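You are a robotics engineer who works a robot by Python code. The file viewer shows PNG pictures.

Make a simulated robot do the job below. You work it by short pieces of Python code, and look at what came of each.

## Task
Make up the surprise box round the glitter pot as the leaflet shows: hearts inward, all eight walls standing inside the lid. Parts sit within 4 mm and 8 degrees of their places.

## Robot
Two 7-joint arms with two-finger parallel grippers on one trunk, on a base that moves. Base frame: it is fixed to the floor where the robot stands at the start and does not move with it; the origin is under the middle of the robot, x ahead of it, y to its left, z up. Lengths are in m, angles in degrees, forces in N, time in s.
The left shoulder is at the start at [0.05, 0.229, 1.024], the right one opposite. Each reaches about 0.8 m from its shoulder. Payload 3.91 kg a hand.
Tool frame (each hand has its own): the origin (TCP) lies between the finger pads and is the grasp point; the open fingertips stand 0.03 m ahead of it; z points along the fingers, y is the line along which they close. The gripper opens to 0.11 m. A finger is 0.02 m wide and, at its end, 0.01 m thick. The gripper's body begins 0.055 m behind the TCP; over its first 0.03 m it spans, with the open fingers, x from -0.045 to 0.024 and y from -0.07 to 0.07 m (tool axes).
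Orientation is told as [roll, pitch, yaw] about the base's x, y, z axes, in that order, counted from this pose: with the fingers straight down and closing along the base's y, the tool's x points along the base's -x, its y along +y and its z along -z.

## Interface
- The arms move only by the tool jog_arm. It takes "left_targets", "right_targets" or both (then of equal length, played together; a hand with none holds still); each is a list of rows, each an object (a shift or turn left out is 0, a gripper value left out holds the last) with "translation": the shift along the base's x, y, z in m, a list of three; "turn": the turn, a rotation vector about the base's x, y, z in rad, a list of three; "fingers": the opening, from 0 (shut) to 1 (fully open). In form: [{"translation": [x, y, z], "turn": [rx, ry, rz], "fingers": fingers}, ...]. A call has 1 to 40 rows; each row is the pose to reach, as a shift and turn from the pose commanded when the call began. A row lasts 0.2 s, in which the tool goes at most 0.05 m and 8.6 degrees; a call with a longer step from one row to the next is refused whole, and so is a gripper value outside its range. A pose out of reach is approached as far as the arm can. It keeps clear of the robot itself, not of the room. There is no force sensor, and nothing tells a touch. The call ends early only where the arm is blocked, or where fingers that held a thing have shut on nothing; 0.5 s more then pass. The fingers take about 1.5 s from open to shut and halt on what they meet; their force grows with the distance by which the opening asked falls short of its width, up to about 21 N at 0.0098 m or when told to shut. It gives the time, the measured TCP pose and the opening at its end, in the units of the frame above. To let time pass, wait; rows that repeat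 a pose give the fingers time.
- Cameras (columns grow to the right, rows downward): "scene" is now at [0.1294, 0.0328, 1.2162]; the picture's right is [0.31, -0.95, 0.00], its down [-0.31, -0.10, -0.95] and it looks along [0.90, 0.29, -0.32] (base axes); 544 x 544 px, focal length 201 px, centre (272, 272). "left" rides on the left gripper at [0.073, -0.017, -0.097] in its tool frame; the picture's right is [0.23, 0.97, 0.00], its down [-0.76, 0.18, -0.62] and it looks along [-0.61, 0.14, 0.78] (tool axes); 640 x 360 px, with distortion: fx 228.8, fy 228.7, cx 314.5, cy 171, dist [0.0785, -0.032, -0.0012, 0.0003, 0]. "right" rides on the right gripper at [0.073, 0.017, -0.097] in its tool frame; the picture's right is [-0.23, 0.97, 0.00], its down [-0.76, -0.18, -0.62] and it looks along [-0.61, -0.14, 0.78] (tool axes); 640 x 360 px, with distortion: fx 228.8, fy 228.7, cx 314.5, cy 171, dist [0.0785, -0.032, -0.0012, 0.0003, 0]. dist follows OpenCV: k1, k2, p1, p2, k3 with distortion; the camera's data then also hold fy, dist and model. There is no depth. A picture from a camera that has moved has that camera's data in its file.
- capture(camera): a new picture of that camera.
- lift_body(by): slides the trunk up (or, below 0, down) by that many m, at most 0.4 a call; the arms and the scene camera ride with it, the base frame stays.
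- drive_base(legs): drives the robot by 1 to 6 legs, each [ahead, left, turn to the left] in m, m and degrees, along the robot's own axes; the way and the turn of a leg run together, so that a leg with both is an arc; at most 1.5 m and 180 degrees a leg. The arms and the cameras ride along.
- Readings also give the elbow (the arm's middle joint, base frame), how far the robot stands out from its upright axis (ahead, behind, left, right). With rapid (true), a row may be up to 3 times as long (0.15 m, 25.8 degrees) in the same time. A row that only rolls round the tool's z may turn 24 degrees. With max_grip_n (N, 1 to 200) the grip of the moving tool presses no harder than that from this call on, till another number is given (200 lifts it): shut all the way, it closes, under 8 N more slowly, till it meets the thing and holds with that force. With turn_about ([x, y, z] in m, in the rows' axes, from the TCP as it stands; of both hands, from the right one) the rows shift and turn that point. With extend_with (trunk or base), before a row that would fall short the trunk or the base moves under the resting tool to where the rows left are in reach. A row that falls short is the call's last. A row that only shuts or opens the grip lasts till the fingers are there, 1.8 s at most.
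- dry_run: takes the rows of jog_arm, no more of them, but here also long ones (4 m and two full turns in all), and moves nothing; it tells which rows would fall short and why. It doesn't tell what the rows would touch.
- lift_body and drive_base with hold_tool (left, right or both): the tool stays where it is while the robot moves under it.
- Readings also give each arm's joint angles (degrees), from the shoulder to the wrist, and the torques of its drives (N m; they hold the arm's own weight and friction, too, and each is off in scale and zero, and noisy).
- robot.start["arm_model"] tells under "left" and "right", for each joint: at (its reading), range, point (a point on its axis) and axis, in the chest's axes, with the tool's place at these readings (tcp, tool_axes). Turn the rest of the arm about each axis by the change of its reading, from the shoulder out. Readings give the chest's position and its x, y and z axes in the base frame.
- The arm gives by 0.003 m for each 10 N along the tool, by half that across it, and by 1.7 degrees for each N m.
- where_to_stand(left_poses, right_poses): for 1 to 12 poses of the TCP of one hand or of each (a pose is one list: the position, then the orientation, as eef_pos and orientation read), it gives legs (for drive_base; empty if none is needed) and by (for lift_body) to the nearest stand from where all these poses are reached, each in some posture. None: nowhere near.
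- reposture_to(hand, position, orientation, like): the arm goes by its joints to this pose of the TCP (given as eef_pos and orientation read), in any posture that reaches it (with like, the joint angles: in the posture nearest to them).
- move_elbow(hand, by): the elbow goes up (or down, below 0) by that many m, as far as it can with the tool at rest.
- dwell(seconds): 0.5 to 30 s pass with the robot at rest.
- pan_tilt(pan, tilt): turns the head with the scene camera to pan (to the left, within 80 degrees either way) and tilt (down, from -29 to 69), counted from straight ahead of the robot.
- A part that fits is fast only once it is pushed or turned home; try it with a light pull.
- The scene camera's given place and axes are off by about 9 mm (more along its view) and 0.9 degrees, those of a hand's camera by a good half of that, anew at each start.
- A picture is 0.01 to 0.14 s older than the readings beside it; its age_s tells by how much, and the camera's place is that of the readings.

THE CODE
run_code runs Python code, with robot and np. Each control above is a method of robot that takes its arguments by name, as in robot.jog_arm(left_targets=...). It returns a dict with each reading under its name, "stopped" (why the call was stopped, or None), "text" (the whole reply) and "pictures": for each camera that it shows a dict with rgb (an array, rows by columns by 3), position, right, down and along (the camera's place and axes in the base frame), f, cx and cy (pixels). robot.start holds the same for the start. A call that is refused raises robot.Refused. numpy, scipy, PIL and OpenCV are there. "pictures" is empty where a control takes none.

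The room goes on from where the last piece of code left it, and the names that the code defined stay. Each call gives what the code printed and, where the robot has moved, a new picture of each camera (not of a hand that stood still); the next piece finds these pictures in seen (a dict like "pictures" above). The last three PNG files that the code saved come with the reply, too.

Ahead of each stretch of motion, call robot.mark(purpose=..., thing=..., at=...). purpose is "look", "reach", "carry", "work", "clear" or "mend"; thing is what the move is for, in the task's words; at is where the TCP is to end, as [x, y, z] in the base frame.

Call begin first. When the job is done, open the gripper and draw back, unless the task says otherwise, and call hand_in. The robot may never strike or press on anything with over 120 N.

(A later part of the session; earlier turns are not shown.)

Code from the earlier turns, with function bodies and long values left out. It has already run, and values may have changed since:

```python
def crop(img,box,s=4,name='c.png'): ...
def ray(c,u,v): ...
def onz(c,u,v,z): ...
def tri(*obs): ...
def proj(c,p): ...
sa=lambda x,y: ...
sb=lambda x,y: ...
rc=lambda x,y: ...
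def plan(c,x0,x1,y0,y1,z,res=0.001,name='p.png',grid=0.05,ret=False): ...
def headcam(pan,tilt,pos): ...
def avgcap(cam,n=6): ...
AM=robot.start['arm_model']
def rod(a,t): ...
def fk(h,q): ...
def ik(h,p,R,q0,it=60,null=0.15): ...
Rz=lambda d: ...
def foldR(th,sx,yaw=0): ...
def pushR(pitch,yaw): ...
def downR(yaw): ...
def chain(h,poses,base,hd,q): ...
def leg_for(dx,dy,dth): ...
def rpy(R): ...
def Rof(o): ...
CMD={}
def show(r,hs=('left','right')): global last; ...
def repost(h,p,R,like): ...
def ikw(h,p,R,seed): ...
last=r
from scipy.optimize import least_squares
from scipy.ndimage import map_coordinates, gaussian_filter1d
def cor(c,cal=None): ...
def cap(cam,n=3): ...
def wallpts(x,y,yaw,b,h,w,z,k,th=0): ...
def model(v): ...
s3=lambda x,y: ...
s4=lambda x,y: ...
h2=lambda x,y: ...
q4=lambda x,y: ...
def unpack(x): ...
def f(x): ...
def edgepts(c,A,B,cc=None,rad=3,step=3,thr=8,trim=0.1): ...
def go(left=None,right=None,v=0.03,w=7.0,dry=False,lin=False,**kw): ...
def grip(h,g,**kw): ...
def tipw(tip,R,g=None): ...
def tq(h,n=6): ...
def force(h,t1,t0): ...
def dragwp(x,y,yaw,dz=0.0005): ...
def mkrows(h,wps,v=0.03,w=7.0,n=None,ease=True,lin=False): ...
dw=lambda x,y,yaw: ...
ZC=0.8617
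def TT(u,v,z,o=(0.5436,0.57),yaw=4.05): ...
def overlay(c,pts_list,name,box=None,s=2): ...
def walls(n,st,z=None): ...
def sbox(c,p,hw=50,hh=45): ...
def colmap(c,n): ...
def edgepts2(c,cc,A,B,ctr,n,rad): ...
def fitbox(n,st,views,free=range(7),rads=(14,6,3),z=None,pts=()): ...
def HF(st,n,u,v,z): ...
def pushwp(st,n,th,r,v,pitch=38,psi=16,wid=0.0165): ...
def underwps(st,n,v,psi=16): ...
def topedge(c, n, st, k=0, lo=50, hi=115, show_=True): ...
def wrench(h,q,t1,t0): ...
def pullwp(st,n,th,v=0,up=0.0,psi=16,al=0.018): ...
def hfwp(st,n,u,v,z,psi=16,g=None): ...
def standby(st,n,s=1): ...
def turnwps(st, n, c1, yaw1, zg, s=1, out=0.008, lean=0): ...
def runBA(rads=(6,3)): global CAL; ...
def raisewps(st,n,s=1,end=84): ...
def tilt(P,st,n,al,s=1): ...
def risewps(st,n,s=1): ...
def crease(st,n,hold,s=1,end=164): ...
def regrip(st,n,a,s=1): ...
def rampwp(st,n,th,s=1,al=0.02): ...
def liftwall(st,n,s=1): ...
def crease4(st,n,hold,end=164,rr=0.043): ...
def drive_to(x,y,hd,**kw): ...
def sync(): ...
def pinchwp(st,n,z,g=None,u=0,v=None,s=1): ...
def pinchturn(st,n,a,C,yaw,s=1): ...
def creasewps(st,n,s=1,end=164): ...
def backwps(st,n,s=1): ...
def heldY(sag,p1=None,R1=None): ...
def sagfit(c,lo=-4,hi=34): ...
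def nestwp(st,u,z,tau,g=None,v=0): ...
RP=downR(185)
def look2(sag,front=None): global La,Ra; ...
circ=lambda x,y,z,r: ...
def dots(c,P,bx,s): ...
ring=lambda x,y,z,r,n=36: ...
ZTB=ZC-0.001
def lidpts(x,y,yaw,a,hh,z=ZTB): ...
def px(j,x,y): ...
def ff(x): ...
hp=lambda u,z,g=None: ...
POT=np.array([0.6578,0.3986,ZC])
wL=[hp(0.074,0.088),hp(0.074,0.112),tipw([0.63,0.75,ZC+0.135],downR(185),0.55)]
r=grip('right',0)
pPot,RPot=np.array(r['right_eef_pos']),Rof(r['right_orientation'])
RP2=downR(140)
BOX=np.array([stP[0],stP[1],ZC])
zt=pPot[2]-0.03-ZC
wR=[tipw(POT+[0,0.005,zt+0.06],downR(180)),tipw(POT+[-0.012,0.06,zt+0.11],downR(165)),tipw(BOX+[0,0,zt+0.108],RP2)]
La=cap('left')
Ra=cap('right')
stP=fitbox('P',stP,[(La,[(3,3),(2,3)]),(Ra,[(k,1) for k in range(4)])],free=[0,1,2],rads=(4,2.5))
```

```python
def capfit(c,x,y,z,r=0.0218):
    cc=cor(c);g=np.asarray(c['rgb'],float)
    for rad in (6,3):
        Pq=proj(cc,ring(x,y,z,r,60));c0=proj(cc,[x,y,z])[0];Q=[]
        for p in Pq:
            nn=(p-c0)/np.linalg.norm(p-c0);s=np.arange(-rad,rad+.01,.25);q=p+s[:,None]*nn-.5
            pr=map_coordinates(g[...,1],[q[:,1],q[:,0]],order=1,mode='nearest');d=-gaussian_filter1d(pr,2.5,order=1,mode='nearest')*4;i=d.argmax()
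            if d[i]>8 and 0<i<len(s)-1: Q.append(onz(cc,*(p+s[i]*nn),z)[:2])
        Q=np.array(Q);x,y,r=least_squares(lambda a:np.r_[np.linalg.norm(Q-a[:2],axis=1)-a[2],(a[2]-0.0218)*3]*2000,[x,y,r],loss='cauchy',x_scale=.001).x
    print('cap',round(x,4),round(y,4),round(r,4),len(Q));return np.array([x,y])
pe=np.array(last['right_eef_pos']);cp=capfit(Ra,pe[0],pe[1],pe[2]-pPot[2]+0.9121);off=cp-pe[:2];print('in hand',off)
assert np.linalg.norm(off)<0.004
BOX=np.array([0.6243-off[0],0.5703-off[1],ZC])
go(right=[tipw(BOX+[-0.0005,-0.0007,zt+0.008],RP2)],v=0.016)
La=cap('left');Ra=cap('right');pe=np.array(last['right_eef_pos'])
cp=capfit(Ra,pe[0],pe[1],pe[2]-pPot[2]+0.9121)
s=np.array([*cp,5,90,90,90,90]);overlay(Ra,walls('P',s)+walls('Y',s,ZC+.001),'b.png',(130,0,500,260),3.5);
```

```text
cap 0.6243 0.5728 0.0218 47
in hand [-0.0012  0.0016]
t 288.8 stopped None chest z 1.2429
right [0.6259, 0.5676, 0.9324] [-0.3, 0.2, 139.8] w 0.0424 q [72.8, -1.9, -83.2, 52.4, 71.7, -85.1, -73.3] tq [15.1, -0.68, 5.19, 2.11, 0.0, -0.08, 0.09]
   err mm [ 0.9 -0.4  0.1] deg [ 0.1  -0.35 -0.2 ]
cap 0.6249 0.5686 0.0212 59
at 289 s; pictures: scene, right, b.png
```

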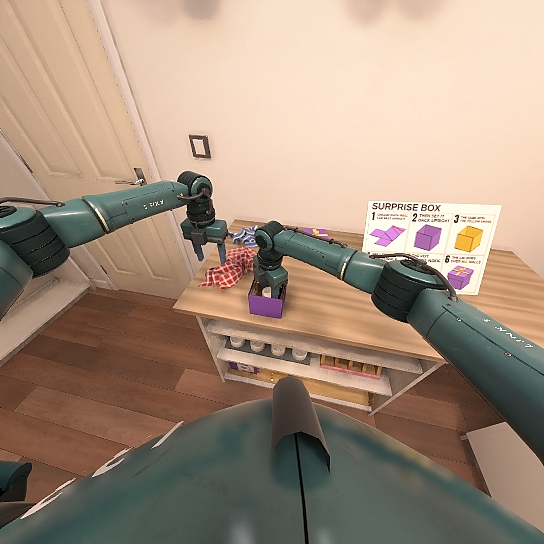

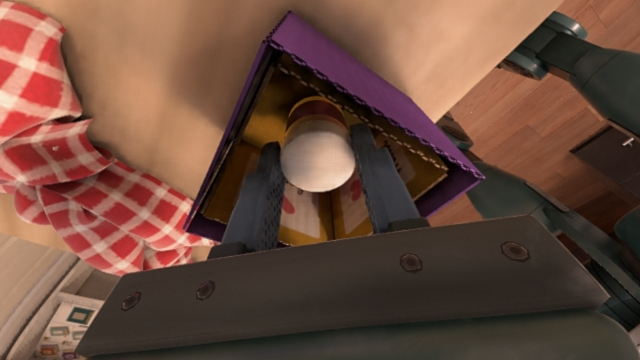

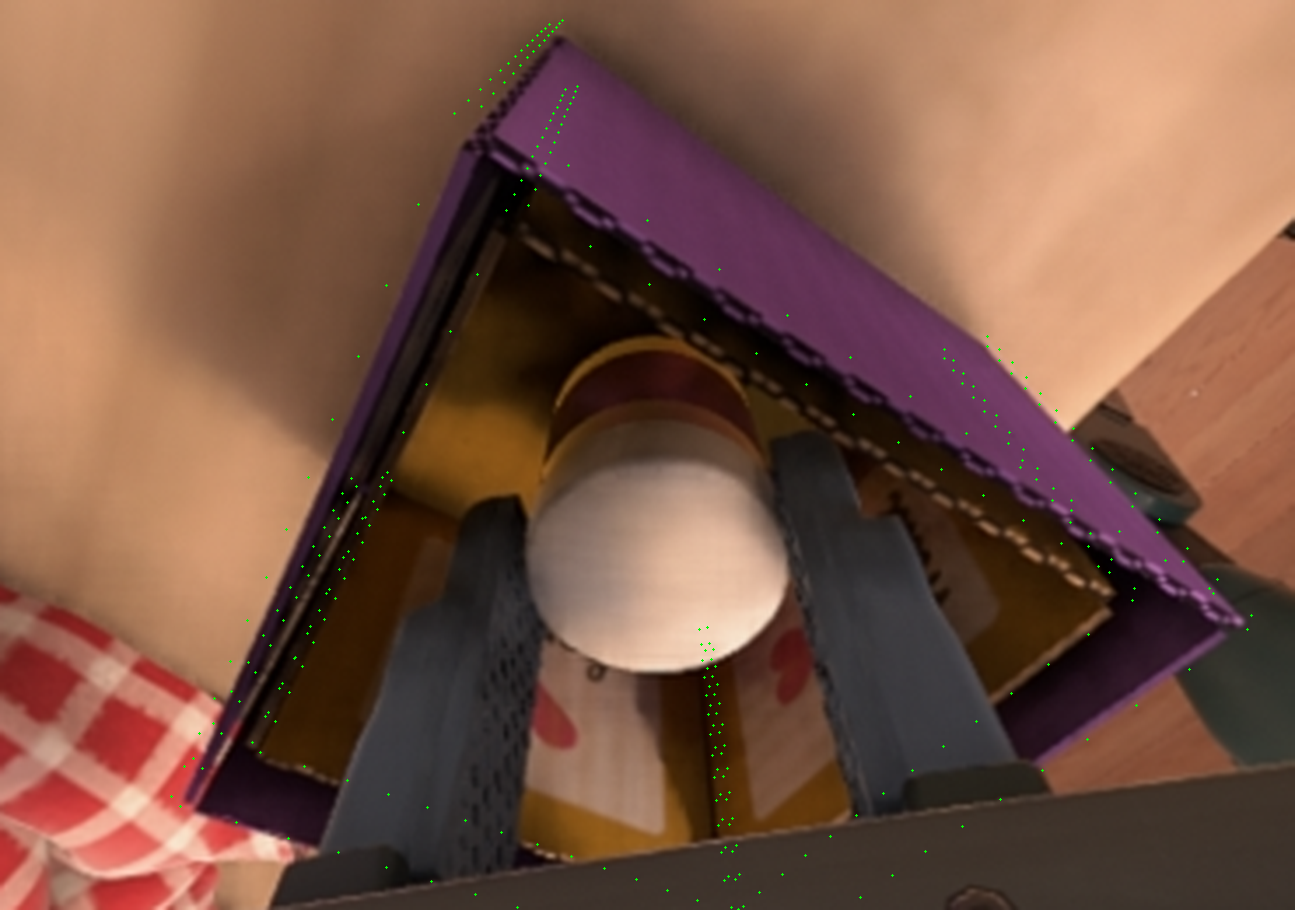

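```python
cc=cor(Ra);q=lambda x,y:(130+x/3.5,y/3.5)
for nm,pts,z in (('P',((476,146),(1243,625),(190,805)),ZC+0.089),('Y',((512,222),(1113,598),(250,752)),ZC+0.081)):
    A=np.array([onz(cc,*q(*p),z) for p in pts]);print(nm,(A[1]+A[2])/2,np.linalg.norm(A[0]-A[1]),np.linalg.norm(A[0]-A[2]))
    if nm=='Y': cY=((A[1]+A[2])/2)[:2]
    else: cPp=((A[1]+A[2])/2)[:2]
cpm=onz(cc,*q(658,563),pe[2]-pPot[2]+0.9121);print('cap top',cpm,cp)
d=(cY+cPp)/2-(cp+cpm[:2])/2;print('shift',d);assert np.linalg.norm(d)<0.004
p,R=CMD['right'];T0=tq('right')
go(right=[(p+[d[0],d[1],-0.002],R,0),(p+[d[0],d[1],-0.0062],R,0)],v=0.003);print(force('right',tq('right'),T0))
Ra=cap('right');crop(Ra['rgb'],(130,0,500,260),3.5,'b.png')
```

```text
P [0.6238 0.5692 0.9507] 0.09851328696051875 0.09823645195812869
Y [0.6256 0.5707 0.9427] 0.08587625929433562 0.08777148083224864
cap top [0.6267 0.5662 0.9202] [0.6249 0.5686]
shift [-0.0011  0.0025]
t 289.7 stopped None chest z 1.243
right [0.6248, 0.571, 0.927] [-0.2, 0.1, 139.9] w 0.0424 q [72.3, -2.6, -83.3, 51.2, 71.5, -84.6, -73.7] tq [14.34, -1.27, 4.68, 1.93, -0.08, 0.04, 0.11]
   err mm [0.9 0.5 0.9] deg [ 0.09 -0.21 -0.1 ]
[-0.5 -0.5  2.1]
at 290 s; pictures: scene, right, b.png
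```

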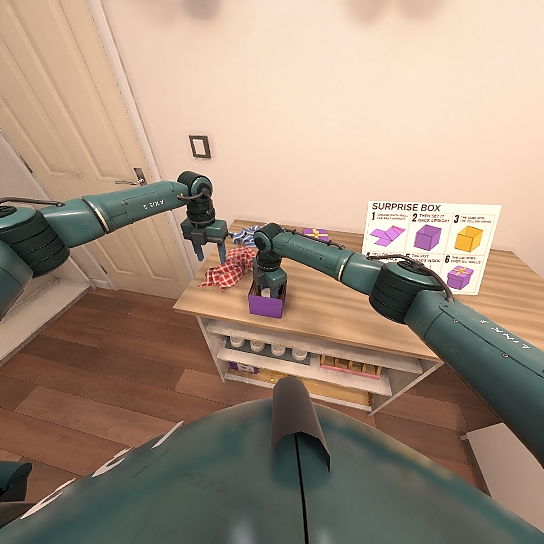

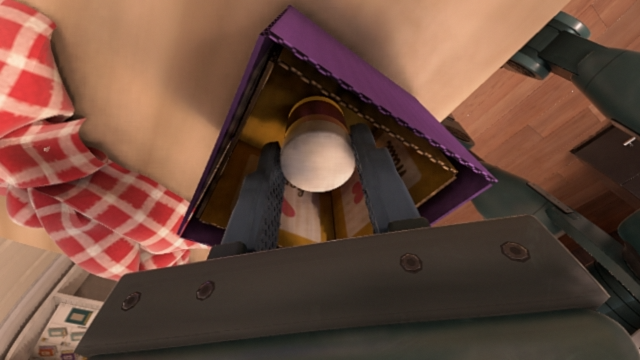

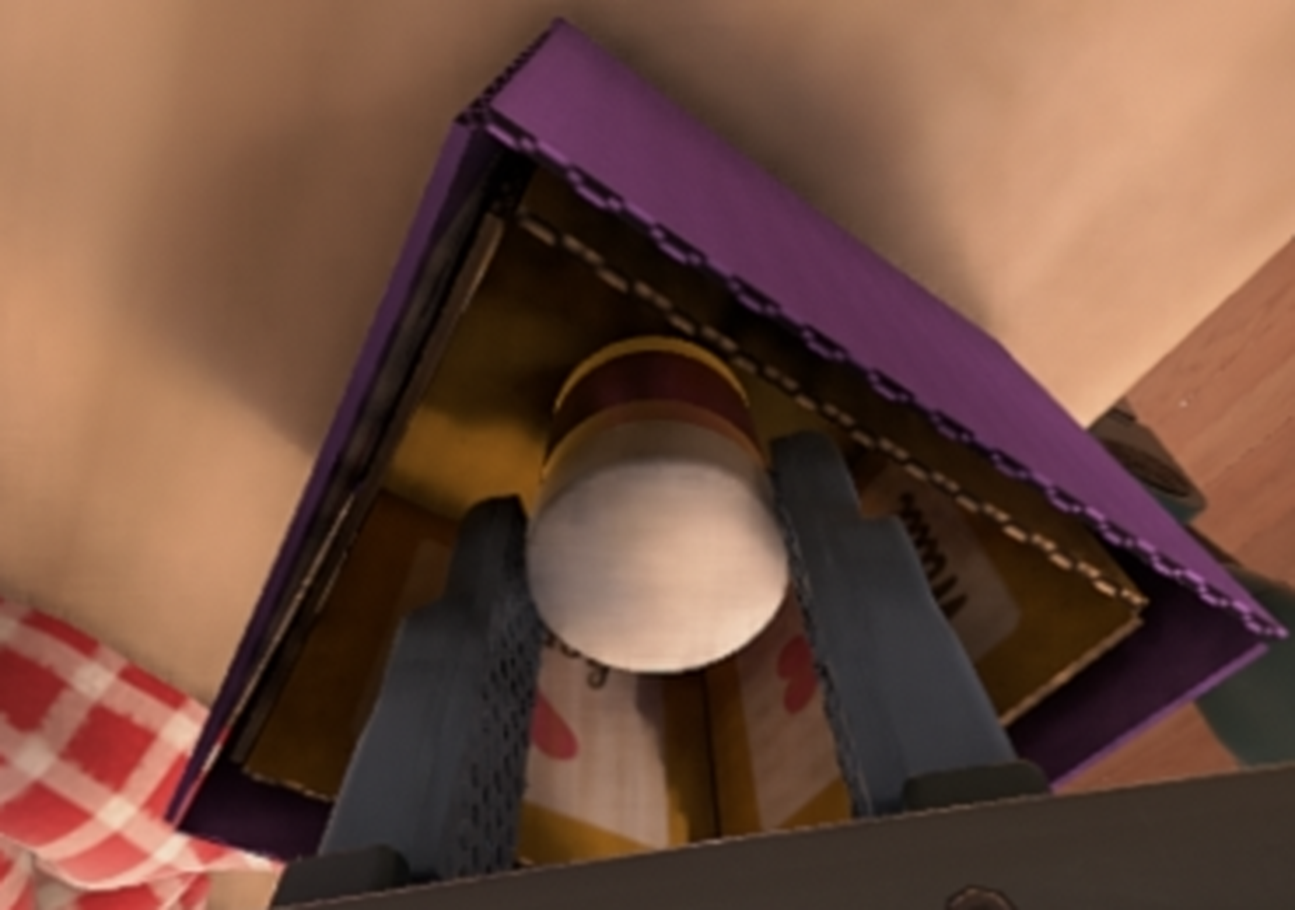

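```python
p,R=CMD['right'];robot.mark(purpose='clear',thing='glitter pot',at=list(p+[0,0,0.09]))
grip('right',0.46);go(right=[(p+[0,0,0.09],R,0.46)],v=0.018)
La=cap('left');Ra=cap('right');Sa=cap('scene')
crop(Ra['rgb'],(210,0,450,200),5,'b.png');crop(La['rgb'],(380,60,620,240),5,'a.png')
print(last['stands out'],last['robot x, y, heading'],last['trunk travel left (down, up)'])
```

```text
t 290.3 stopped None chest z 1.2429
right [0.6255, 0.5712, 0.9256] [-0.2, 0.1, 139.9] w 0.0504 q [72.2, -2.6, -83.3, 51.2, 71.4, -84.5, -73.7] tq [15.01, -0.15, 4.85, 2.34, -0.06, -0.04, 0.25]
   err mm [ 1.6  0.7 -0.5] deg [ 0.09 -0.21 -0.1 ]
t 292.2 stopped None chest z 1.2429
right [0.6223, 0.5708, 1.0176] [-0.2, 0.1, 139.9] w 0.0504 q [79.4, -0.9, -78.2, 57.5, 74.5, -94.2, -70.6] tq [15.37, -0.74, 5.74, 1.61, 0.08, -0.13, 0.19]
   err mm [-1.6  0.3  1.5] deg [ 0.09 -0.21 -0.1 ]
[0.684, 0.295, 0.431, 0.295] [0.1059, 0.4193, 12.4] [-0.463, 0.04]
at 292 s; pictures: scene, right, b.png, a.png
```

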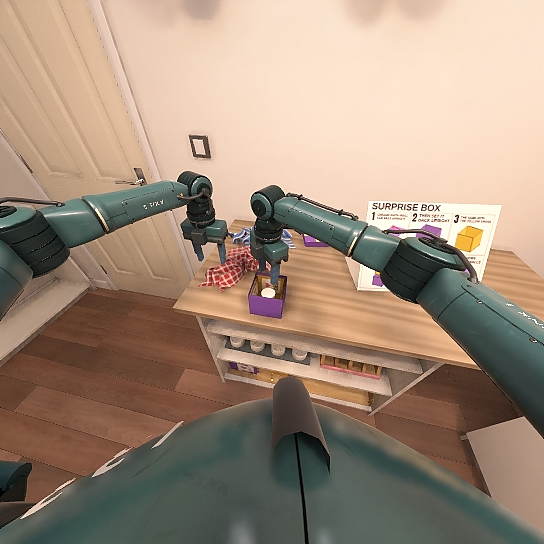

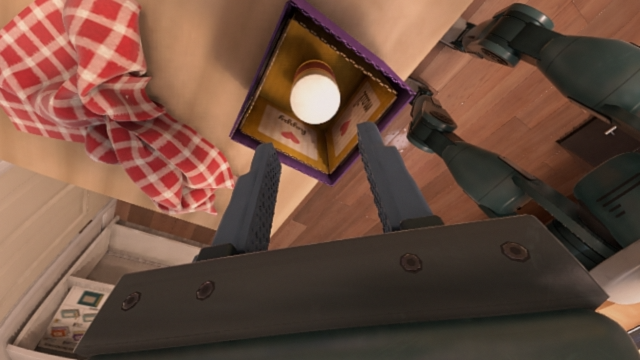

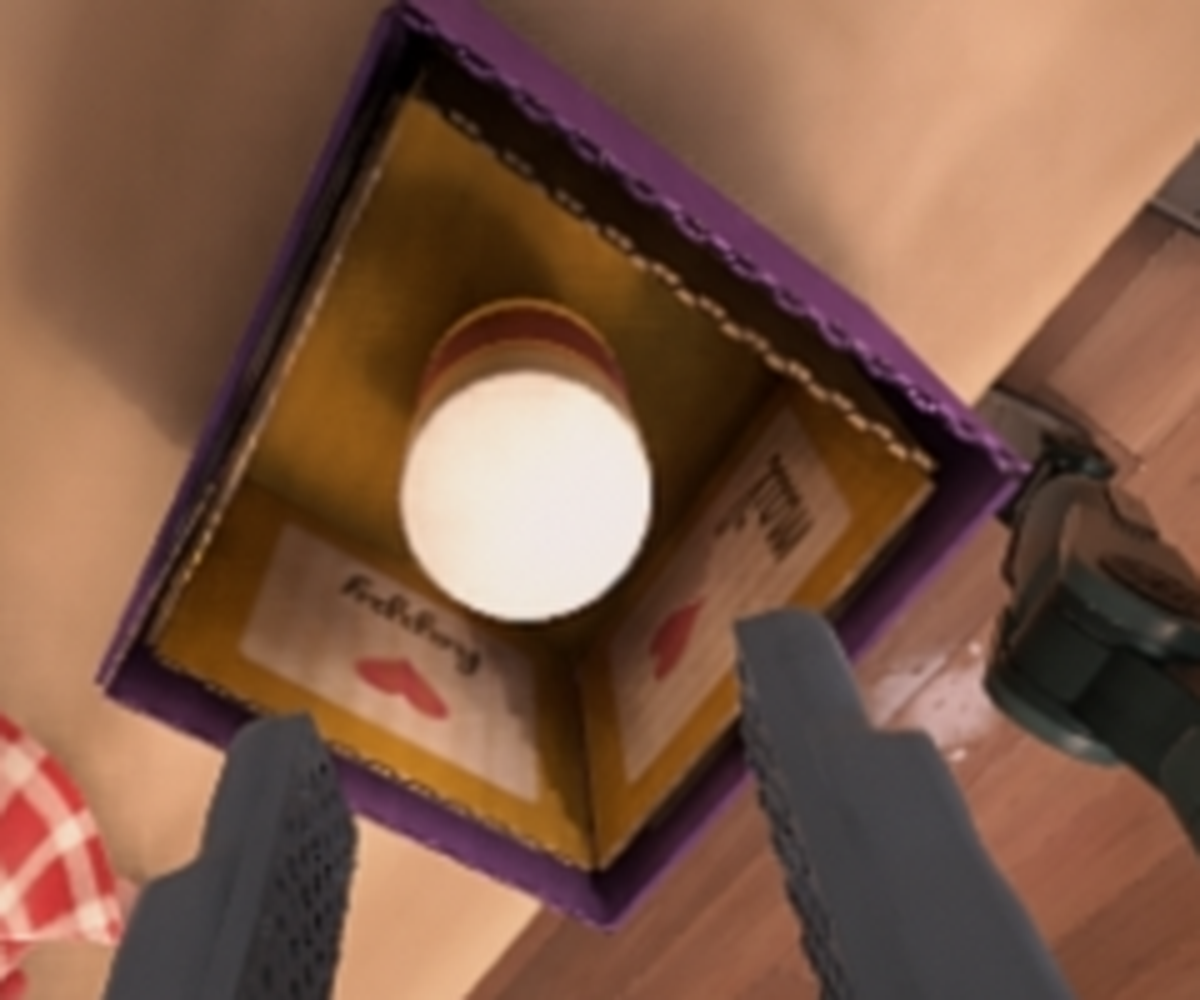

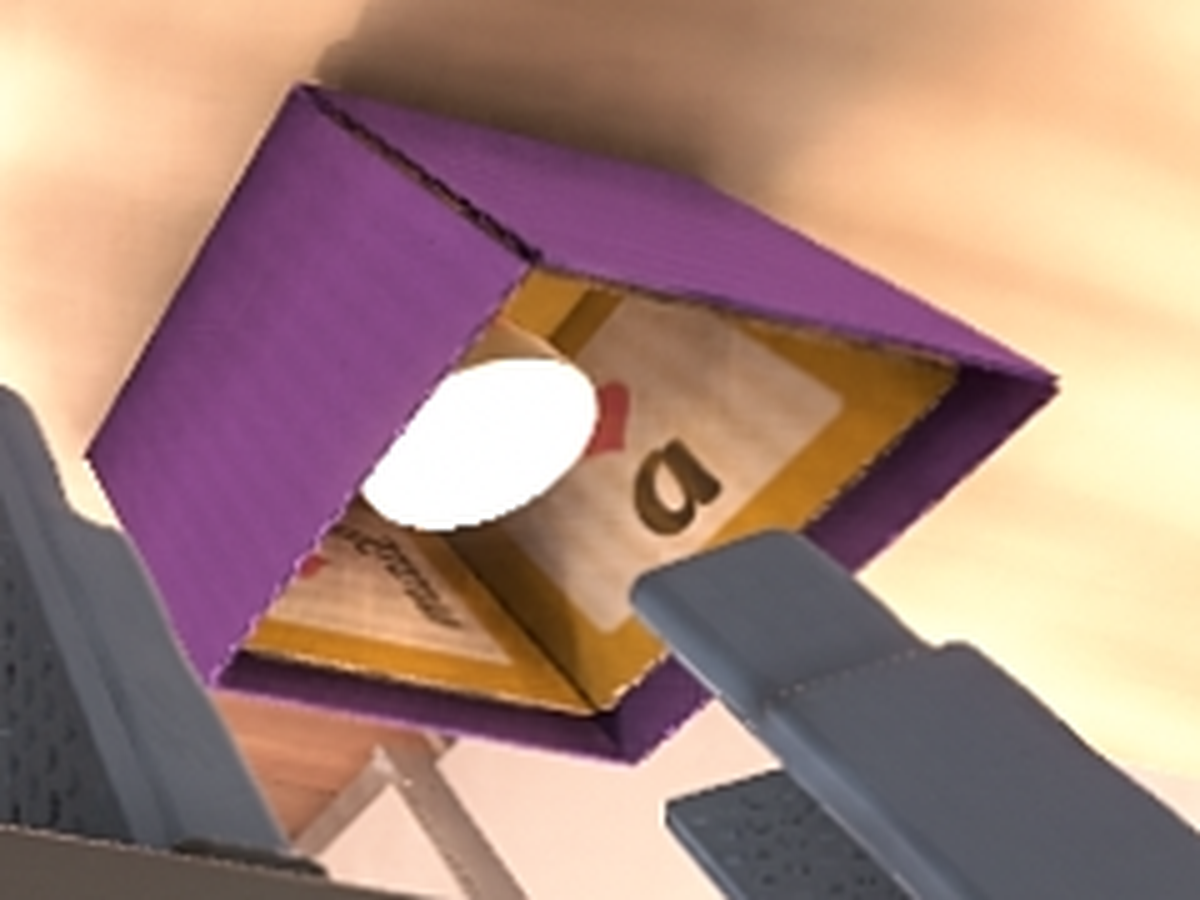

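```python
cr,cl=cor(Ra),cor(La);qr=lambda x,y:(210+x/5,y/5);ql=lambda x,y:(380+x/5,60+y/5)
A=[tri((cr,*qr(*a)),(cl,*ql(*b))) for a,b in (((395,8),(1058,383)),((1033,470),(633,764)),((609,932),(214,685)),((98,688),(537,262)),((526,496),(478,444)),((936,473),(598,713)))]
for a in A:print(a)
B=np.array([a[0] for a in A[:4]]);zP=B[:,2].mean();print('purple top',B.mean(0),np.linalg.norm(B-np.roll(B,1,0),axis=1))
for nm,pts,z in (('P',((395,8),(1033,470),(609,932),(98,688)),zP),('Y',((422,75),(936,473),(597,872),(147,647)),zP-0.0075),('Yfloor',((786,378),(579,648),(247,479)),ZC+.001),('cap',((526,496),),A[4][0][2])):
    Q=np.array([onz(cr,*qr(*p),z) for p in pts]);print(nm,Q.mean(0) if nm!='Yfloor' else (Q[0]+Q[2])/2,np.linalg.norm(Q-np.roll(Q,1,0),axis=1))
Q=np.array([onz(cl,*ql(*p),ZTB) for p in ((87,458),(303,85),(700,178))]);print('P bottom',(Q[0]+Q[2])/2)
KN=np.array([1.0505,0.4638,0.894]);res=[]
edge=lambda y:0.525+(0.8626-y)*np.tan(np.radians(4.05))
for hd in (12,25,40,55,70):
  for y in (0.42,0.5,0.58):
    for cz in (1.12,1.243):
      for pitch,yaw in ((90,0),(70,0),(55,0)):
        x=edge(y)-0.335;R=pushR(pitch,yaw);p=KN-0.028*R[:,2];Rc=Rz(hd)
        q,e,m,pt=ik('right',Rc.T@(p-[x,y,cz]),Rc.T@R,[75,30,-85,40,70,-70,-130])
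        if e<0.003: print(hd,round(x,3),y,cz,pitch,yaw,q.round(),round(m))
print(robot.where_to_stand(right_poses=[[1.04,0.464,0.92]+rpy(pushR(70,0))])['text'])
```

```text
(array([0.6765, 0.5254, 0.9509]), [0.0005, 0.0005])
(array([0.5781, 0.5154, 0.9507]), [0.0008, 0.0008])
(array([0.5712, 0.6159, 0.9524]), [0.0008, 0.0008])
(array([0.6679, 0.6243, 0.9518]), [0.0005, 0.0005])
(array([0.6234, 0.571 , 0.9135]), [0.0004, 0.0004])
(array([0.584 , 0.5241, 0.9428]), [0.0004, 0.0004])
purple top [0.6234 0.5702 0.9515] [0.0992 0.0989 0.1008 0.0971]
P [0.6227 0.5706 0.9515] [0.0995 0.0989 0.1018 0.0981]
Y [0.6238 0.5707 0.944 ] [0.0891 0.0863 0.0878 0.0881]
Yfloor [0.6219 0.5774 0.8627] [0.1158 0.0734 0.084 ]
cap [0.623  0.5711 0.9135] [0.]
P bottom [0.6235 0.5705 0.8607]
25 0.221 0.42 1.12 55 0 [  84.   11.  -78.   17.   58.  -58. -143.] 15
25 0.216 0.5 1.12 55 0 [  83.   29.  -84.   38.   62.  -59. -139.] 33
25 0.216 0.5 1.243 55 0 [  72.   14.  -76.    9.   62.  -42. -151.] 7
25 0.21 0.58 1.12 55 0 [  83.   40.  -85.   45.   66.  -57. -144.] 28
25 0.21 0.58 1.243 55 0 [  71.   31.  -82.   27.   66.  -43. -149.] 23
40 0.221 0.42 1.12 70 0 [  85.   36.  -80.   30.   70.  -74. -145.] 27
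40 0.221 0.42 1.12 55 0 [  81.   48.  -83.   58.   56.  -66. -124.] 48
40 0.221 0.42 1.243 55 0 [  68.   42.  -81.   46.   52.  -52. -122.] 44
40 0.216 0.5 1.12 70 0 [  84.   49.  -81.   41.   73.  -73. -147.] 25
40 0.216 0.5 1.12 55 0 [  79.   60.  -82.   65.   59.  -63. -128.] 44
40 0.216 0.5 1.243 70 0 [  70.   42.  -75.   27.   72.  -60. -152.] 20
40 0.216 0.5 1.243 55 0 [  66.   53.  -81.   54.   55.  -49. -125.] 47
40 0.21 0.58 1.12 70 0 [  83.   58.  -80.   43.   76.  -72. -154.] 18
40 0.21 0.58 1.12 55 0 [  77.   69.  -80.   66.   63.  -59. -136.] 36
40 0.21 0.58 1.243 70 0 [  67.   51.  -74.   31.   76.  -58. -158.] 14
40 0.21 0.58 1.243 55 0 [  63.   62.  -81.   56.   61.  -43. -132.] 40
55 0.221 0.42 1.12 70 0 [  80.   69.  -79.   57.   72.  -75. -135.] 37
55 0.221 0.42 1.12 55 0 [  72.   76.  -75.   75.   56.  -67. -119.] 48
55 0.221 0.42 1.243 70 0 [  63.   63.  -74.   48.   72.  -61. -135.] 37
55 0.221 0.42 1.243 55 0 [  56.   69.  -75.   66.   52.  -52. -112.] 60
55 0.216 0.5 1.12 70 0 [  74.   79.  -74.   60.   75.  -73. -142.] 30
55 0.216 0.5 1.12 55 0 [  63.   87.  -70.   78.   61.  -60. -124.] 48
55 0.216 0.5 1.243 70 0 [  56.   72.  -70.   52.   77.  -57. -141.] 31
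55 0.216 0.5 1.243 55 0 [  49.   79.  -73.   69.   57.  -44. -116.] 56
55 0.21 0.58 1.12 70 0 [  66.   86.  -68.   59.   80.  -70. -151.] 21
55 0.21 0.58 1.12 55 0 [  53.   96.  -67.   77.   71.  -51. -132.] 40
55 0.21 0.58 1.243 70 0 [  46.   79.  -64.   50.   86.  -53. -151.] 21
55 0.21 0.58 1.243 55 0 [  41.   87.  -72.   68.   66.  -35. -123.] 49
70 0.221 0.42 1.12 90 0 [  80.   76.  -74.   28.   83.  -91. -159.] 13
70 0.221 0.42 1.12 70 0 [  57.   96.  -66.   68.   82.  -69. -134.] 38
70 0.221 0.42 1.12 55 0 [  49.  103.  -68.   84.   67.  -54. -113.] 44
70 0.221 0.42 1.243 70 0 [  40.   88.  -69.   61.   87.  -50. -132.] 40
70 0.221 0.42 1.243 55 0 [  34.   93.  -72.   75.   60.  -39. -100.] 54
70 0.216 0.5 1.12 90 0 [  73.   83.  -69.   27.   85.  -90. -167.] 5
70 0.216 0.5 1.12 70 0 [  60.  104.  -76.   68.   91.  -62. -143.] 29
70 0.216 0.5 1.12 55 0 [  45.  112.  -76.   84.   77.  -41. -120.] 35
70 0.216 0.5 1.243 70 0 [  41.   95.  -82.   60.  103.  -41. -143.] 29
70 0.216 0.5 1.243 55 0 [  23.  100.  -75.   75.   67.  -24. -100.] 47
70 0.21 0.58 1.12 70 0 [  73.  110.  -88.   63.   93.  -62. -155.] 17
70 0.21 0.58 1.12 55 0 [  52.  118.  -87.   80.   87.  -35. -135.] 29
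70 0.21 0.58 1.243 70 0 [  65.   99. -110.   55.  115.  -39. -159.] 13
70 0.21 0.58 1.243 55 0 [  13.  104.  -82.   71.   87.   -8. -114.] 43
legs: [[0.225, 0.15, 0.0], [0.0, 0.0, 30.0]]
by: -0.1
at 292 s; pictures: scene
```

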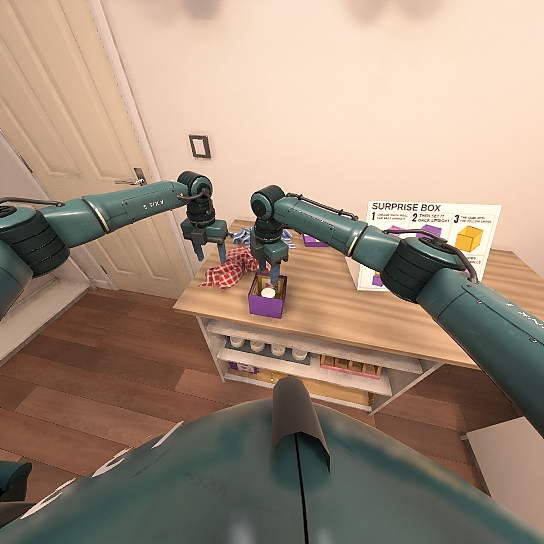

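```python
cs=cap('scene'); cl=cap('left'); cr=cap('right')
from PIL import Image
Image.fromarray(cs['rgb'].astype(np.uint8)).resize((1088,1088),Image.LANCZOS).save('s.png')
Image.fromarray(cl['rgb'].astype(np.uint8)).resize((1280,720),Image.LANCZOS).save('l.png')
Image.fromarray(cr['rgb'].astype(np.uint8)).resize((1280,720),Image.LANCZOS).save('r.png')
import inspect
print(last.keys())
print(last['text'] if 'text' in last else '')
```

```text
dict_keys(['stopped', 'text', 'time_s', 'left_eef_pos', 'left_orientation', 'left_grip_width', 'left_joint angles', 'left_joint torques', 'left_elbow', 'right_eef_pos', 'right_orientation', 'right_grip_width', 'right_joint angles', 'right_joint torques', 'right_elbow', "right joints allow a turn about the tool's z of", 'trunk travel left (down, up)', 'robot x, y, heading', 'stands out', 'chest position', 'chest axes', 'head pan, tilt', 'pictures'])
time_s: 292.2
left_eef_pos: [0.6312, 0.7511, 1.0246]
left_orientation: [0.0, 0.1, -175.0]
left_grip_width: 0.0606
left_joint angles: [86.5, 30.3, -88.9, 66.2, -92.5, 88.2, 28.4]
left_joint torques: [15.72, 0.49, 5.93, 0.64, 0.02, 0.07, -0.05]
left_elbow: [0.3468, 0.8513, 1.2258]
right_eef_pos: [0.6223, 0.5708, 1.0176]
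right_orientation: [-0.2, 0.1, 139.9]
right_grip_width: 0.0504
right_joint angles: [79.4, -0.9, -78.2, 57.5, 74.5, -94.2, -70.6]
right_joint torques: [15.37, -0.74, 5.74, 1.61, 0.08, -0.13, 0.19]
right_elbow: [0.5026, 0.3019, 1.1893]
right joints allow a turn about the tool's z of: [250.0, -100.0]
trunk travel left (down, up): [-0.463, 0.04]
robot x, y, heading: [0.1059, 0.4193, 12.4]
stands out: [0.684, 0.295, 0.431, 0.295]
chest position: [0.1081, 0.4214, 1.2429]
chest axes: [[0.9762, 0.217, 0.0], [-0.217, 0.9762, 0.0], [0.0, 0.0, 1.0]]
head pan, tilt: [3.9, 42.0]
at 292 s; pictures: s.png, l.png, r.png
```

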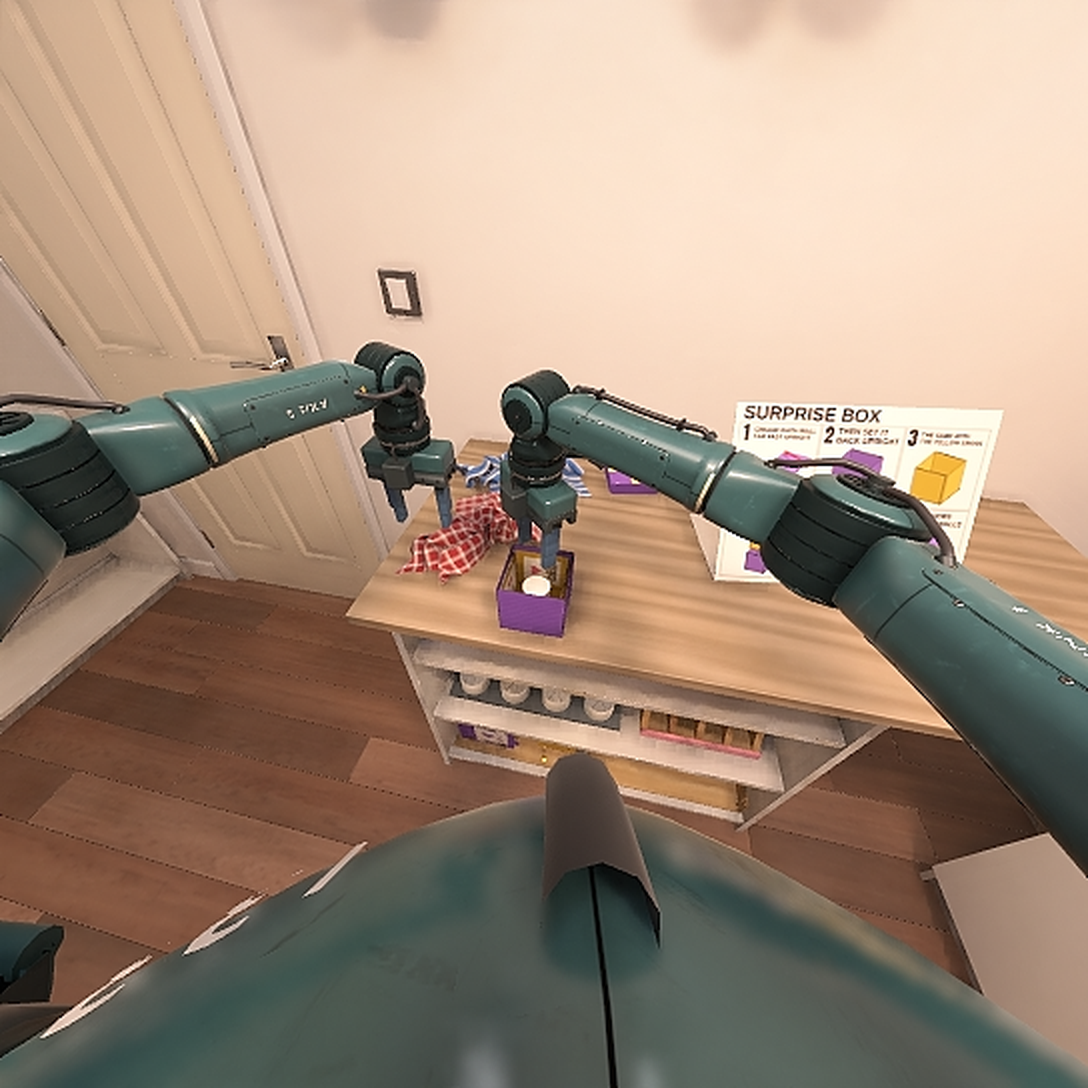

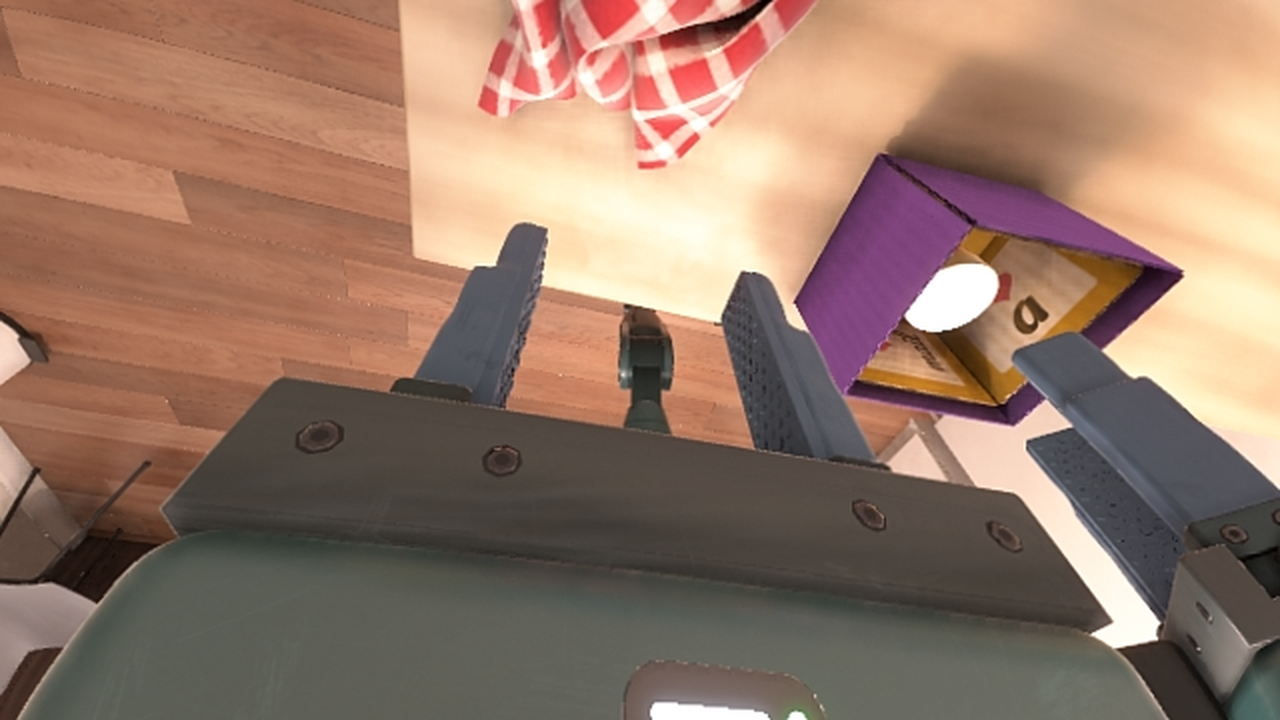

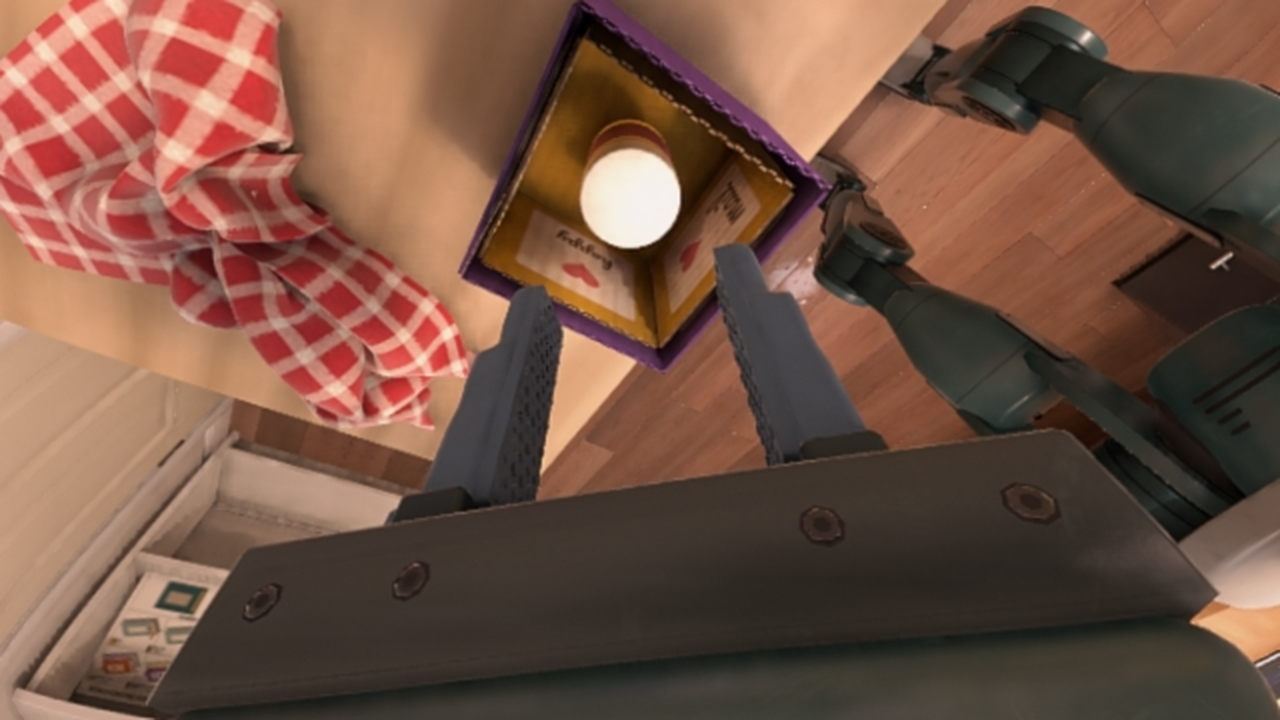

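```python
cc=cor(cs)
for z in (1.10,1.12,1.14,1.16): print(z,onz(cc,369,201,z),onz(cc,501,205,z))
print(AM['left']['range'],AM['right']['range'])
def ikat(h,st,p,R,seed):
    x,y,hd,cz=st;C=Rz(hd);o=np.array([x,y,cz])
    q,e,m,pt=ik(h,C.T@(np.array(p)-o),C.T@R,seed)
    return q,e,m,pt@C.T+o
def segd(P,A,B):
    t=np.clip((P-A)@(B-A)/((B-A)@(B-A)),0,1);return np.linalg.norm(P-A-t*(B-A))
RID=np.array([0.858,0.303,1.14])
Q0={h:last[h+'_joint angles'] for h in ('left','right')}
KT=np.array([1.0525,0.4638,0.895]);BT=np.array([0.6255,0.5705,0.959])
for h,sts in (('right',[(0.216,0.50,35),(0.21,0.58,25),(0.21,0.58,35),(0.205,0.65,15),(0.205,0.65,25),(0.2,0.72,10)]),('left',[(0.222,0.42,-25),(0.222,0.42,-35),(0.226,0.35,-15),(0.226,0.35,-25),(0.23,0.3,-10)])):
  for s in sts:
    for pit in (62,):
      for yw in (0,10):
        st=(*s,1.243)
        p,R,_=tipw(KT,pushR(pit,yw));q,e,m,pt=ikat(h,st,p,R,Q0[h])
        p2,R2,_=tipw(BT,pushR(pit,yw-10.9));q2,e2,m2,pt2=ikat(h,st,p2,R2,q)
        print(h,s,pit,yw,'pick e%.3f m%.0f'%(e,m),q.round(0),'elb',pt[3].round(2),'clr %.3f'%min(segd(RID,pt[3],pt[5]),segd(RID,pt[1],pt[3])),'| put e%.3f m%.0f'%(e2,m2),q2.round(0),pt2[3].round(2))
```

```text
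1.1 [0.9838 0.306  1.1   ] [ 1.0901 -0.14    1.1   ]
1.12 [0.9316 0.3161 1.12  ] [ 1.0307 -0.0994  1.12  ]
1.14 [0.8794 0.3262 1.14  ] [ 0.9713 -0.0588  1.14  ]
1.16 [0.8273 0.3363 1.16  ] [ 0.9118 -0.0182  1.16  ]
[[-66.0, 170.0], [-23.0, 147.0], [-147.0, 147.0], [2.0, 144.0], [-164.0, 164.0], [-115.0, 115.0], [-172.0, 172.0]] [[-66.0, 170.0], [-23.0, 147.0], [-147.0, 147.0], [2.0, 144.0], [-164.0, 164.0], [-115.0, 115.0], [-172.0, 172.0]]
right (0.216, 0.5, 35) 62 0 pick e0.000 m30 [  71.   39.  -80.   34.   66.  -53. -142.] elb [0.69 0.33 1.16] clr 0.104 | put e0.000 m15 [  94.   34. -114.  129.   62.  -94.  -35.] [0.7  0.37 1.25]
right (0.216, 0.5, 35) 62 10 pick e0.000 m17 [  71.   41.  -81.   36.   73.  -50. -155.] elb [0.69 0.32 1.16] clr 0.090 | put e0.000 m11 [  91.   38. -111.  133.   56.  -94.  -45.] [0.7  0.34 1.24]
right (0.21, 0.58, 25) 62 0 pick e0.015 m14 [  73.   27.  -80.   19.   72.  -50. -158.] elb [0.65 0.4  1.16] clr 0.141 | put e0.000 m10 [  90.   40. -111.  134.   55.  -94.  -46.] [0.66 0.33 1.24]
right (0.21, 0.58, 25) 62 10 pick e0.020 m1 [  72.   28.  -79.   19.   80.  -48. -171.] elb [0.65 0.39 1.16] clr 0.127 | put e0.000 m7 [  84.   45. -106.  137.   48.  -94.  -58.] [0.65 0.31 1.21]
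right (0.21, 0.58, 35) 62 0 pick e0.000 m23 [  69.   48.  -80.   39.   71.  -51. -149.] elb [0.68 0.36 1.17] clr 0.119 | put e0.000 m2 [  86.   53. -109.  142.   51.  -99.  -42.] [0.68 0.34 1.22]
right (0.21, 0.58, 35) 62 10 pick e0.000 m8 [  68.   50.  -79.   38.   78.  -48. -164.] elb [0.68 0.35 1.17] clr 0.107 | put e0.003 m0 [  78.   58. -103.  144.   45.  -98.  -55.] [0.67 0.32 1.2 ]
right (0.205, 0.65, 15) 62 0 pick e0.059 m0 [  73.   13.  -82.    2.   82.  -47. -172.] elb [0.61 0.47 1.16] clr 0.169 | put e0.792 m0 [ 170.  -23.  -86.    2.   75. -109. -172.] [0.32 0.59 1.52]
right (0.205, 0.65, 15) 62 10 pick e0.099 m8 [  72.   23.  -82.   19.   83.  -48. -164.] elb [0.61 0.41 1.16] clr 0.148 | put e0.000 m7 [ 78.  50. -99. 137.  44. -91. -74.] [0.57 0.28 1.19]
right (0.205, 0.65, 25) 62 0 pick e0.036 m0 [  73.   25.  -76.    2.   82.  -48. -172.] elb [0.65 0.48 1.16] clr 0.169 | put e0.804 m0 [ 170.  -23.  -70.    2.   85. -115. -172.] [0.33 0.61 1.52]
right (0.205, 0.65, 25) 62 10 pick e0.107 m0 [  73.   28.  -73.    4.   86.  -48. -172.] elb [0.65 0.46 1.16] clr 0.153 | put e0.796 m0 [ 170.  -23.  -80.    2.   77. -110. -172.] [0.33 0.61 1.52]
right (0.2, 0.72, 10) 62 0 pick e0.102 m0 [  73.   14.  -81.    2.   85.  -47. -172.] elb [0.59 0.5  1.16] clr 0.182 | put e0.823 m0 [ 169.  -23.  -92.    2.   72. -104. -172.] [0.32 0.65 1.52]
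right (0.2, 0.72, 10) 62 10 pick e0.146 m9 [  71.   23.  -80.   19.   84.  -49. -163.] elb [0.58 0.45 1.15] clr 0.168 | put e0.000 m7 [ 69.  61. -90. 137.  42. -85. -89.] [0.49 0.27 1.18]
left (0.222, 0.42, -25) 62 0 pick e0.014 m0 [ 75.  12. -91.   2. -95.  48.  19.] elb [0.65 0.52 1.16] clr 0.181 | put e1.095 m0 [ 170.  -23.  -81.    2.  -86.  115. -172.] [0.35 0.46 1.52]
left (0.222, 0.42, -25) 62 10 pick e0.019 m3 [ 75.  12. -95.   5. -99.  51.  35.] elb [0.65 0.52 1.16] clr 0.168 | put e1.095 m0 [ 170.  -23.  -87.    2.  -92.  115. -172.] [0.35 0.46 1.52]
left (0.222, 0.42, -35) 62 0 pick e0.000 m38 [  74.   42.  -91.   40. -108.   51.   42.] elb [0.7  0.6  1.17] clr 0.191 | put e0.142 m0 [  50.  112.  -92.  144. -155.   62.   94.] [0.5  0.86 1.31]
left (0.222, 0.42, -35) 62 10 pick e0.000 m34 [  75.   38.  -93.   36. -110.   54.   53.] elb [0.7  0.58 1.18] clr 0.176 | put e0.141 m0 [  39.  106.  -80.  144. -153.   72.  108.] [0.53 0.85 1.3 ]
left (0.226, 0.35, -15) 62 0 pick e0.040 m0 [ 74.   7. -91.   2. -93.  48.  13.] elb [0.63 0.5  1.16] clr 0.179 | put e1.178 m0 [ 170.  -23.  -93.    2.  -96.  114. -172.] [0.35 0.41 1.52]
left (0.226, 0.35, -15) 62 10 pick e0.044 m0 [ 74.   6. -95.   2. -97.  49.  28.] elb [0.62 0.49 1.16] clr 0.166 | put e1.144 m0 [ 170.  -23.  -91.    2.  -95.  114. -172.] [0.35 0.41 1.52]
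left (0.226, 0.35, -25) 62 0 pick e0.000 m21 [  74.   29.  -89.   23. -101.   49.   25.] elb [0.67 0.54 1.17] clr 0.183 | put e0.077 m0 [  57.  112.  -93.  144. -147.   53.   76.] [0.42 0.84 1.3 ]
left (0.226, 0.35, -25) 62 10 pick e0.000 m15 [  75.   24.  -91.   17. -103.   51.   35.] elb [0.67 0.51 1.17] clr 0.164 | put e0.088 m0 [  49.  108.  -85.  144. -149.   62.   91.] [0.45 0.83 1.29]
left (0.23, 0.3, -10) 62 0 pick e0.052 m0 [ 74.   6. -90.   2. -92.  47.   8.] elb [0.62 0.48 1.16] clr 0.175 | put e1.211 m0 [ 168.  -23.  -96.    2.  -99.  111. -172.] [0.35 0.37 1.51]
left (0.23, 0.3, -10) 62 10 pick e0.055 m0 [ 74.   5. -94.   2. -96.  49.  23.] elb [0.61 0.47 1.16] clr 0.162 | put e1.178 m0 [ 169.  -23.  -95.    2.  -98.  113. -172.] [0.35 0.37 1.51]
at 292 s; pictures: none, as the robot has not moved
```

```python
RID=np.array([0.875,0.322,1.14])
h='right'
for s in [(0.216,0.50,35),(0.214,0.54,35),(0.212,0.57,35),(0.212,0.57,40),(0.21,0.6,40)]:
  for cz in (1.243,1.275):
    for pit in (62,):
      for yw in (-10,-20):
        st=(*s,cz)
        p,R,_=tipw(KT,pushR(pit,yw));q,e,m,pt=ikat(h,st,p,R,Q0[h])
        p2,R2,_=tipw(BT,pushR(pit,yw-10.9));q2,e2,m2,pt2=ikat(h,st,p2,R2,[94,34,-114,129,62,-94,-35])
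        q4,e4,m4,pt4=ikat(h,st,p2+[0,0,0.06],R2,q2)
        q3,e3,m3,pt3=ikat('left',st,CMD['left'][0],CMD['left'][1],Q0['left'])
        print(s,cz,yw,'pick e%.3f m%.0f'%(e,m),q.round(0),pt[3].round(2),'clr %.3f'%min(segd(RID,pt[3],pt[5]),segd(RID,pt[1],pt[3])),'| put e%.3f m%.0f m%.0f'%(e2,m2,m4),q2.round(0),pt2[3].round(2),'| L e%.3f m%.0f'%(e3,m3))
```

```text
(0.216, 0.5, 35) 1.243 -10 pick e0.000 m28 [  71.   35.  -78.   30.   60.  -57. -132.] [0.69 0.36 1.16] clr 0.113 | put e0.000 m18 m16 [  96.   30. -116.  126.   68.  -94.  -26.] [0.7  0.38 1.27] | L e0.000 m28
(0.216, 0.5, 35) 1.243 -20 pick e0.000 m16 [  72.   28.  -74.   18.   55.  -59. -126.] [0.68 0.39 1.16] clr 0.137 | put e0.000 m21 m20 [  98.   28. -116.  122.   74.  -94.  -19.] [0.69 0.4  1.27] | L e0.000 m28
(0.216, 0.5, 35) 1.275 -10 pick e0.000 m16 [  69.   28.  -75.   18.   60.  -51. -137.] [0.68 0.39 1.18] clr 0.126 | put e0.000 m21 m17 [  89.   31. -115.  123.   62.  -94.  -27.] [0.7  0.38 1.26] | L e0.000 m28
(0.216, 0.5, 35) 1.275 -20 pick e0.008 m13 [  69.   26.  -75.   15.   56.  -55. -126.] [0.68 0.4  1.18] clr 0.141 | put e0.000 m21 m21 [  91.   28. -116.  120.   68.  -94.  -19.] [0.69 0.4  1.27] | L e0.000 m28
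(0.214, 0.54, 35) 1.243 -10 pick e0.000 m33 [  70.   41.  -78.   35.   62.  -56. -133.] [0.69 0.36 1.16] clr 0.115 | put e0.000 m11 m9 [  95.   39. -116.  133.   64.  -96.  -27.] [0.7  0.38 1.26] | L e0.000 m24
(0.214, 0.54, 35) 1.243 -20 pick e0.000 m26 [  70.   36.  -76.   28.   57.  -59. -125.] [0.69 0.39 1.16] clr 0.134 | put e0.000 m15 m12 [  97.   36. -117.  129.   70.  -95.  -19.] [0.7  0.39 1.26] | L e0.000 m24
(0.214, 0.54, 35) 1.275 -10 pick e0.000 m25 [  67.   36.  -77.   27.   63.  -51. -136.] [0.68 0.38 1.18] clr 0.124 | put e0.000 m14 m10 [  87.   39. -114.  130.   57.  -96.  -28.] [0.7  0.38 1.25] | L e0.000 m24
(0.214, 0.54, 35) 1.275 -20 pick e0.000 m12 [  69.   29.  -72.   14.   57.  -53. -131.] [0.68 0.42 1.18] clr 0.150 | put e0.000 m17 m14 [  89.   36. -116.  127.   64.  -96.  -19.] [0.7  0.39 1.26] | L e0.000 m24
(0.212, 0.57, 35) 1.243 -10 pick e0.000 m35 [  69.   45.  -78.   37.   64.  -55. -135.] [0.68 0.37 1.16] clr 0.120 | put e0.000 m7 m4 [  92.   46. -114.  137.   60.  -98.  -29.] [0.69 0.37 1.24] | L e0.000 m20
(0.212, 0.57, 35) 1.243 -20 pick e0.000 m29 [  69.   40.  -76.   31.   59.  -58. -126.] [0.68 0.39 1.16] clr 0.137 | put e0.000 m10 m7 [  95.   43. -116.  134.   66.  -97.  -20.] [0.69 0.39 1.25] | L e0.000 m20
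(0.212, 0.57, 35) 1.275 -10 pick e0.000 m27 [  66.   40.  -77.   29.   64.  -51. -138.] [0.68 0.39 1.18] clr 0.128 | put e0.000 m9 m5 [  84.   46. -113.  135.   53.  -98.  -30.] [0.69 0.37 1.24] | L e0.000 m20
(0.212, 0.57, 35) 1.275 -20 pick e0.000 m19 [  67.   35.  -74.   21.   59.  -53. -130.] [0.68 0.42 1.18] clr 0.149 | put e0.000 m13 m9 [  87.   43. -115.  131.   60.  -98.  -21.] [0.69 0.39 1.25] | L e0.000 m20
(0.212, 0.57, 40) 1.243 -10 pick e0.000 m41 [  66.   55.  -78.   46.   64.  -55. -131.] [0.69 0.35 1.17] clr 0.111 | put e0.000 m3 m0 [  90.   53. -113.  141.   58. -100.  -28.] [0.7  0.38 1.23] | L e0.000 m13
(0.212, 0.57, 40) 1.243 -20 pick e0.000 m40 [  66.   52.  -76.   42.   59.  -59. -121.] [0.69 0.37 1.16] clr 0.125 | put e0.000 m6 m3 [  93.   50. -115.  138.   65. -100.  -18.] [0.71 0.39 1.25] | L e0.000 m13
(0.212, 0.57, 40) 1.275 -10 pick e0.000 m38 [  63.   52.  -77.   40.   64.  -51. -132.] [0.69 0.37 1.18] clr 0.117 | put e0.000 m6 m1 [  81.   53. -111.  138.   51. -101.  -29.] [0.7  0.37 1.23] | L e0.000 m13
(0.212, 0.57, 40) 1.275 -20 pick e0.000 m34 [  63.   48.  -75.   36.   59.  -55. -122.] [0.69 0.39 1.18] clr 0.133 | put e0.000 m9 m5 [  85.   50. -114.  135.   58. -100.  -19.] [0.7  0.39 1.25] | L e0.000 m13
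(0.21, 0.6, 40) 1.243 -10 pick e0.000 m38 [  65.   58.  -77.   46.   66.  -53. -134.] [0.68 0.37 1.17] clr 0.118 | put e0.009 m0 m0 [  84.   61. -109.  144.   53. -103.  -32.] [0.69 0.36 1.22] | L e0.000 m9
(0.21, 0.6, 40) 1.243 -20 pick e0.000 m41 [  65.   55.  -76.   43.   61.  -58. -123.] [0.69 0.39 1.17] clr 0.132 | put e0.000 m2 m0 [  89.   57. -113.  142.   60. -102.  -22.] [0.7  0.38 1.23] | L e0.000 m9
(0.21, 0.6, 40) 1.275 -10 pick e0.000 m37 [  62.   55.  -77.   41.   67.  -49. -135.] [0.68 0.38 1.19] clr 0.124 | put e0.000 m2 m0 [  74.   61. -106.  142.   45. -102.  -33.] [0.69 0.36 1.22] | L e0.000 m9
(0.21, 0.6, 40) 1.275 -20 pick e0.000 m35 [  62.   51.  -75.   37.   61.  -54. -125.] [0.69 0.4  1.18] clr 0.139 | put e0.000 m5 m0 [  80.   57. -110.  139.   53. -102.  -22.] [0.69 0.38 1.23] | L e0.000 m9
at 292 s; pictures: none, as the robot has not moved
```

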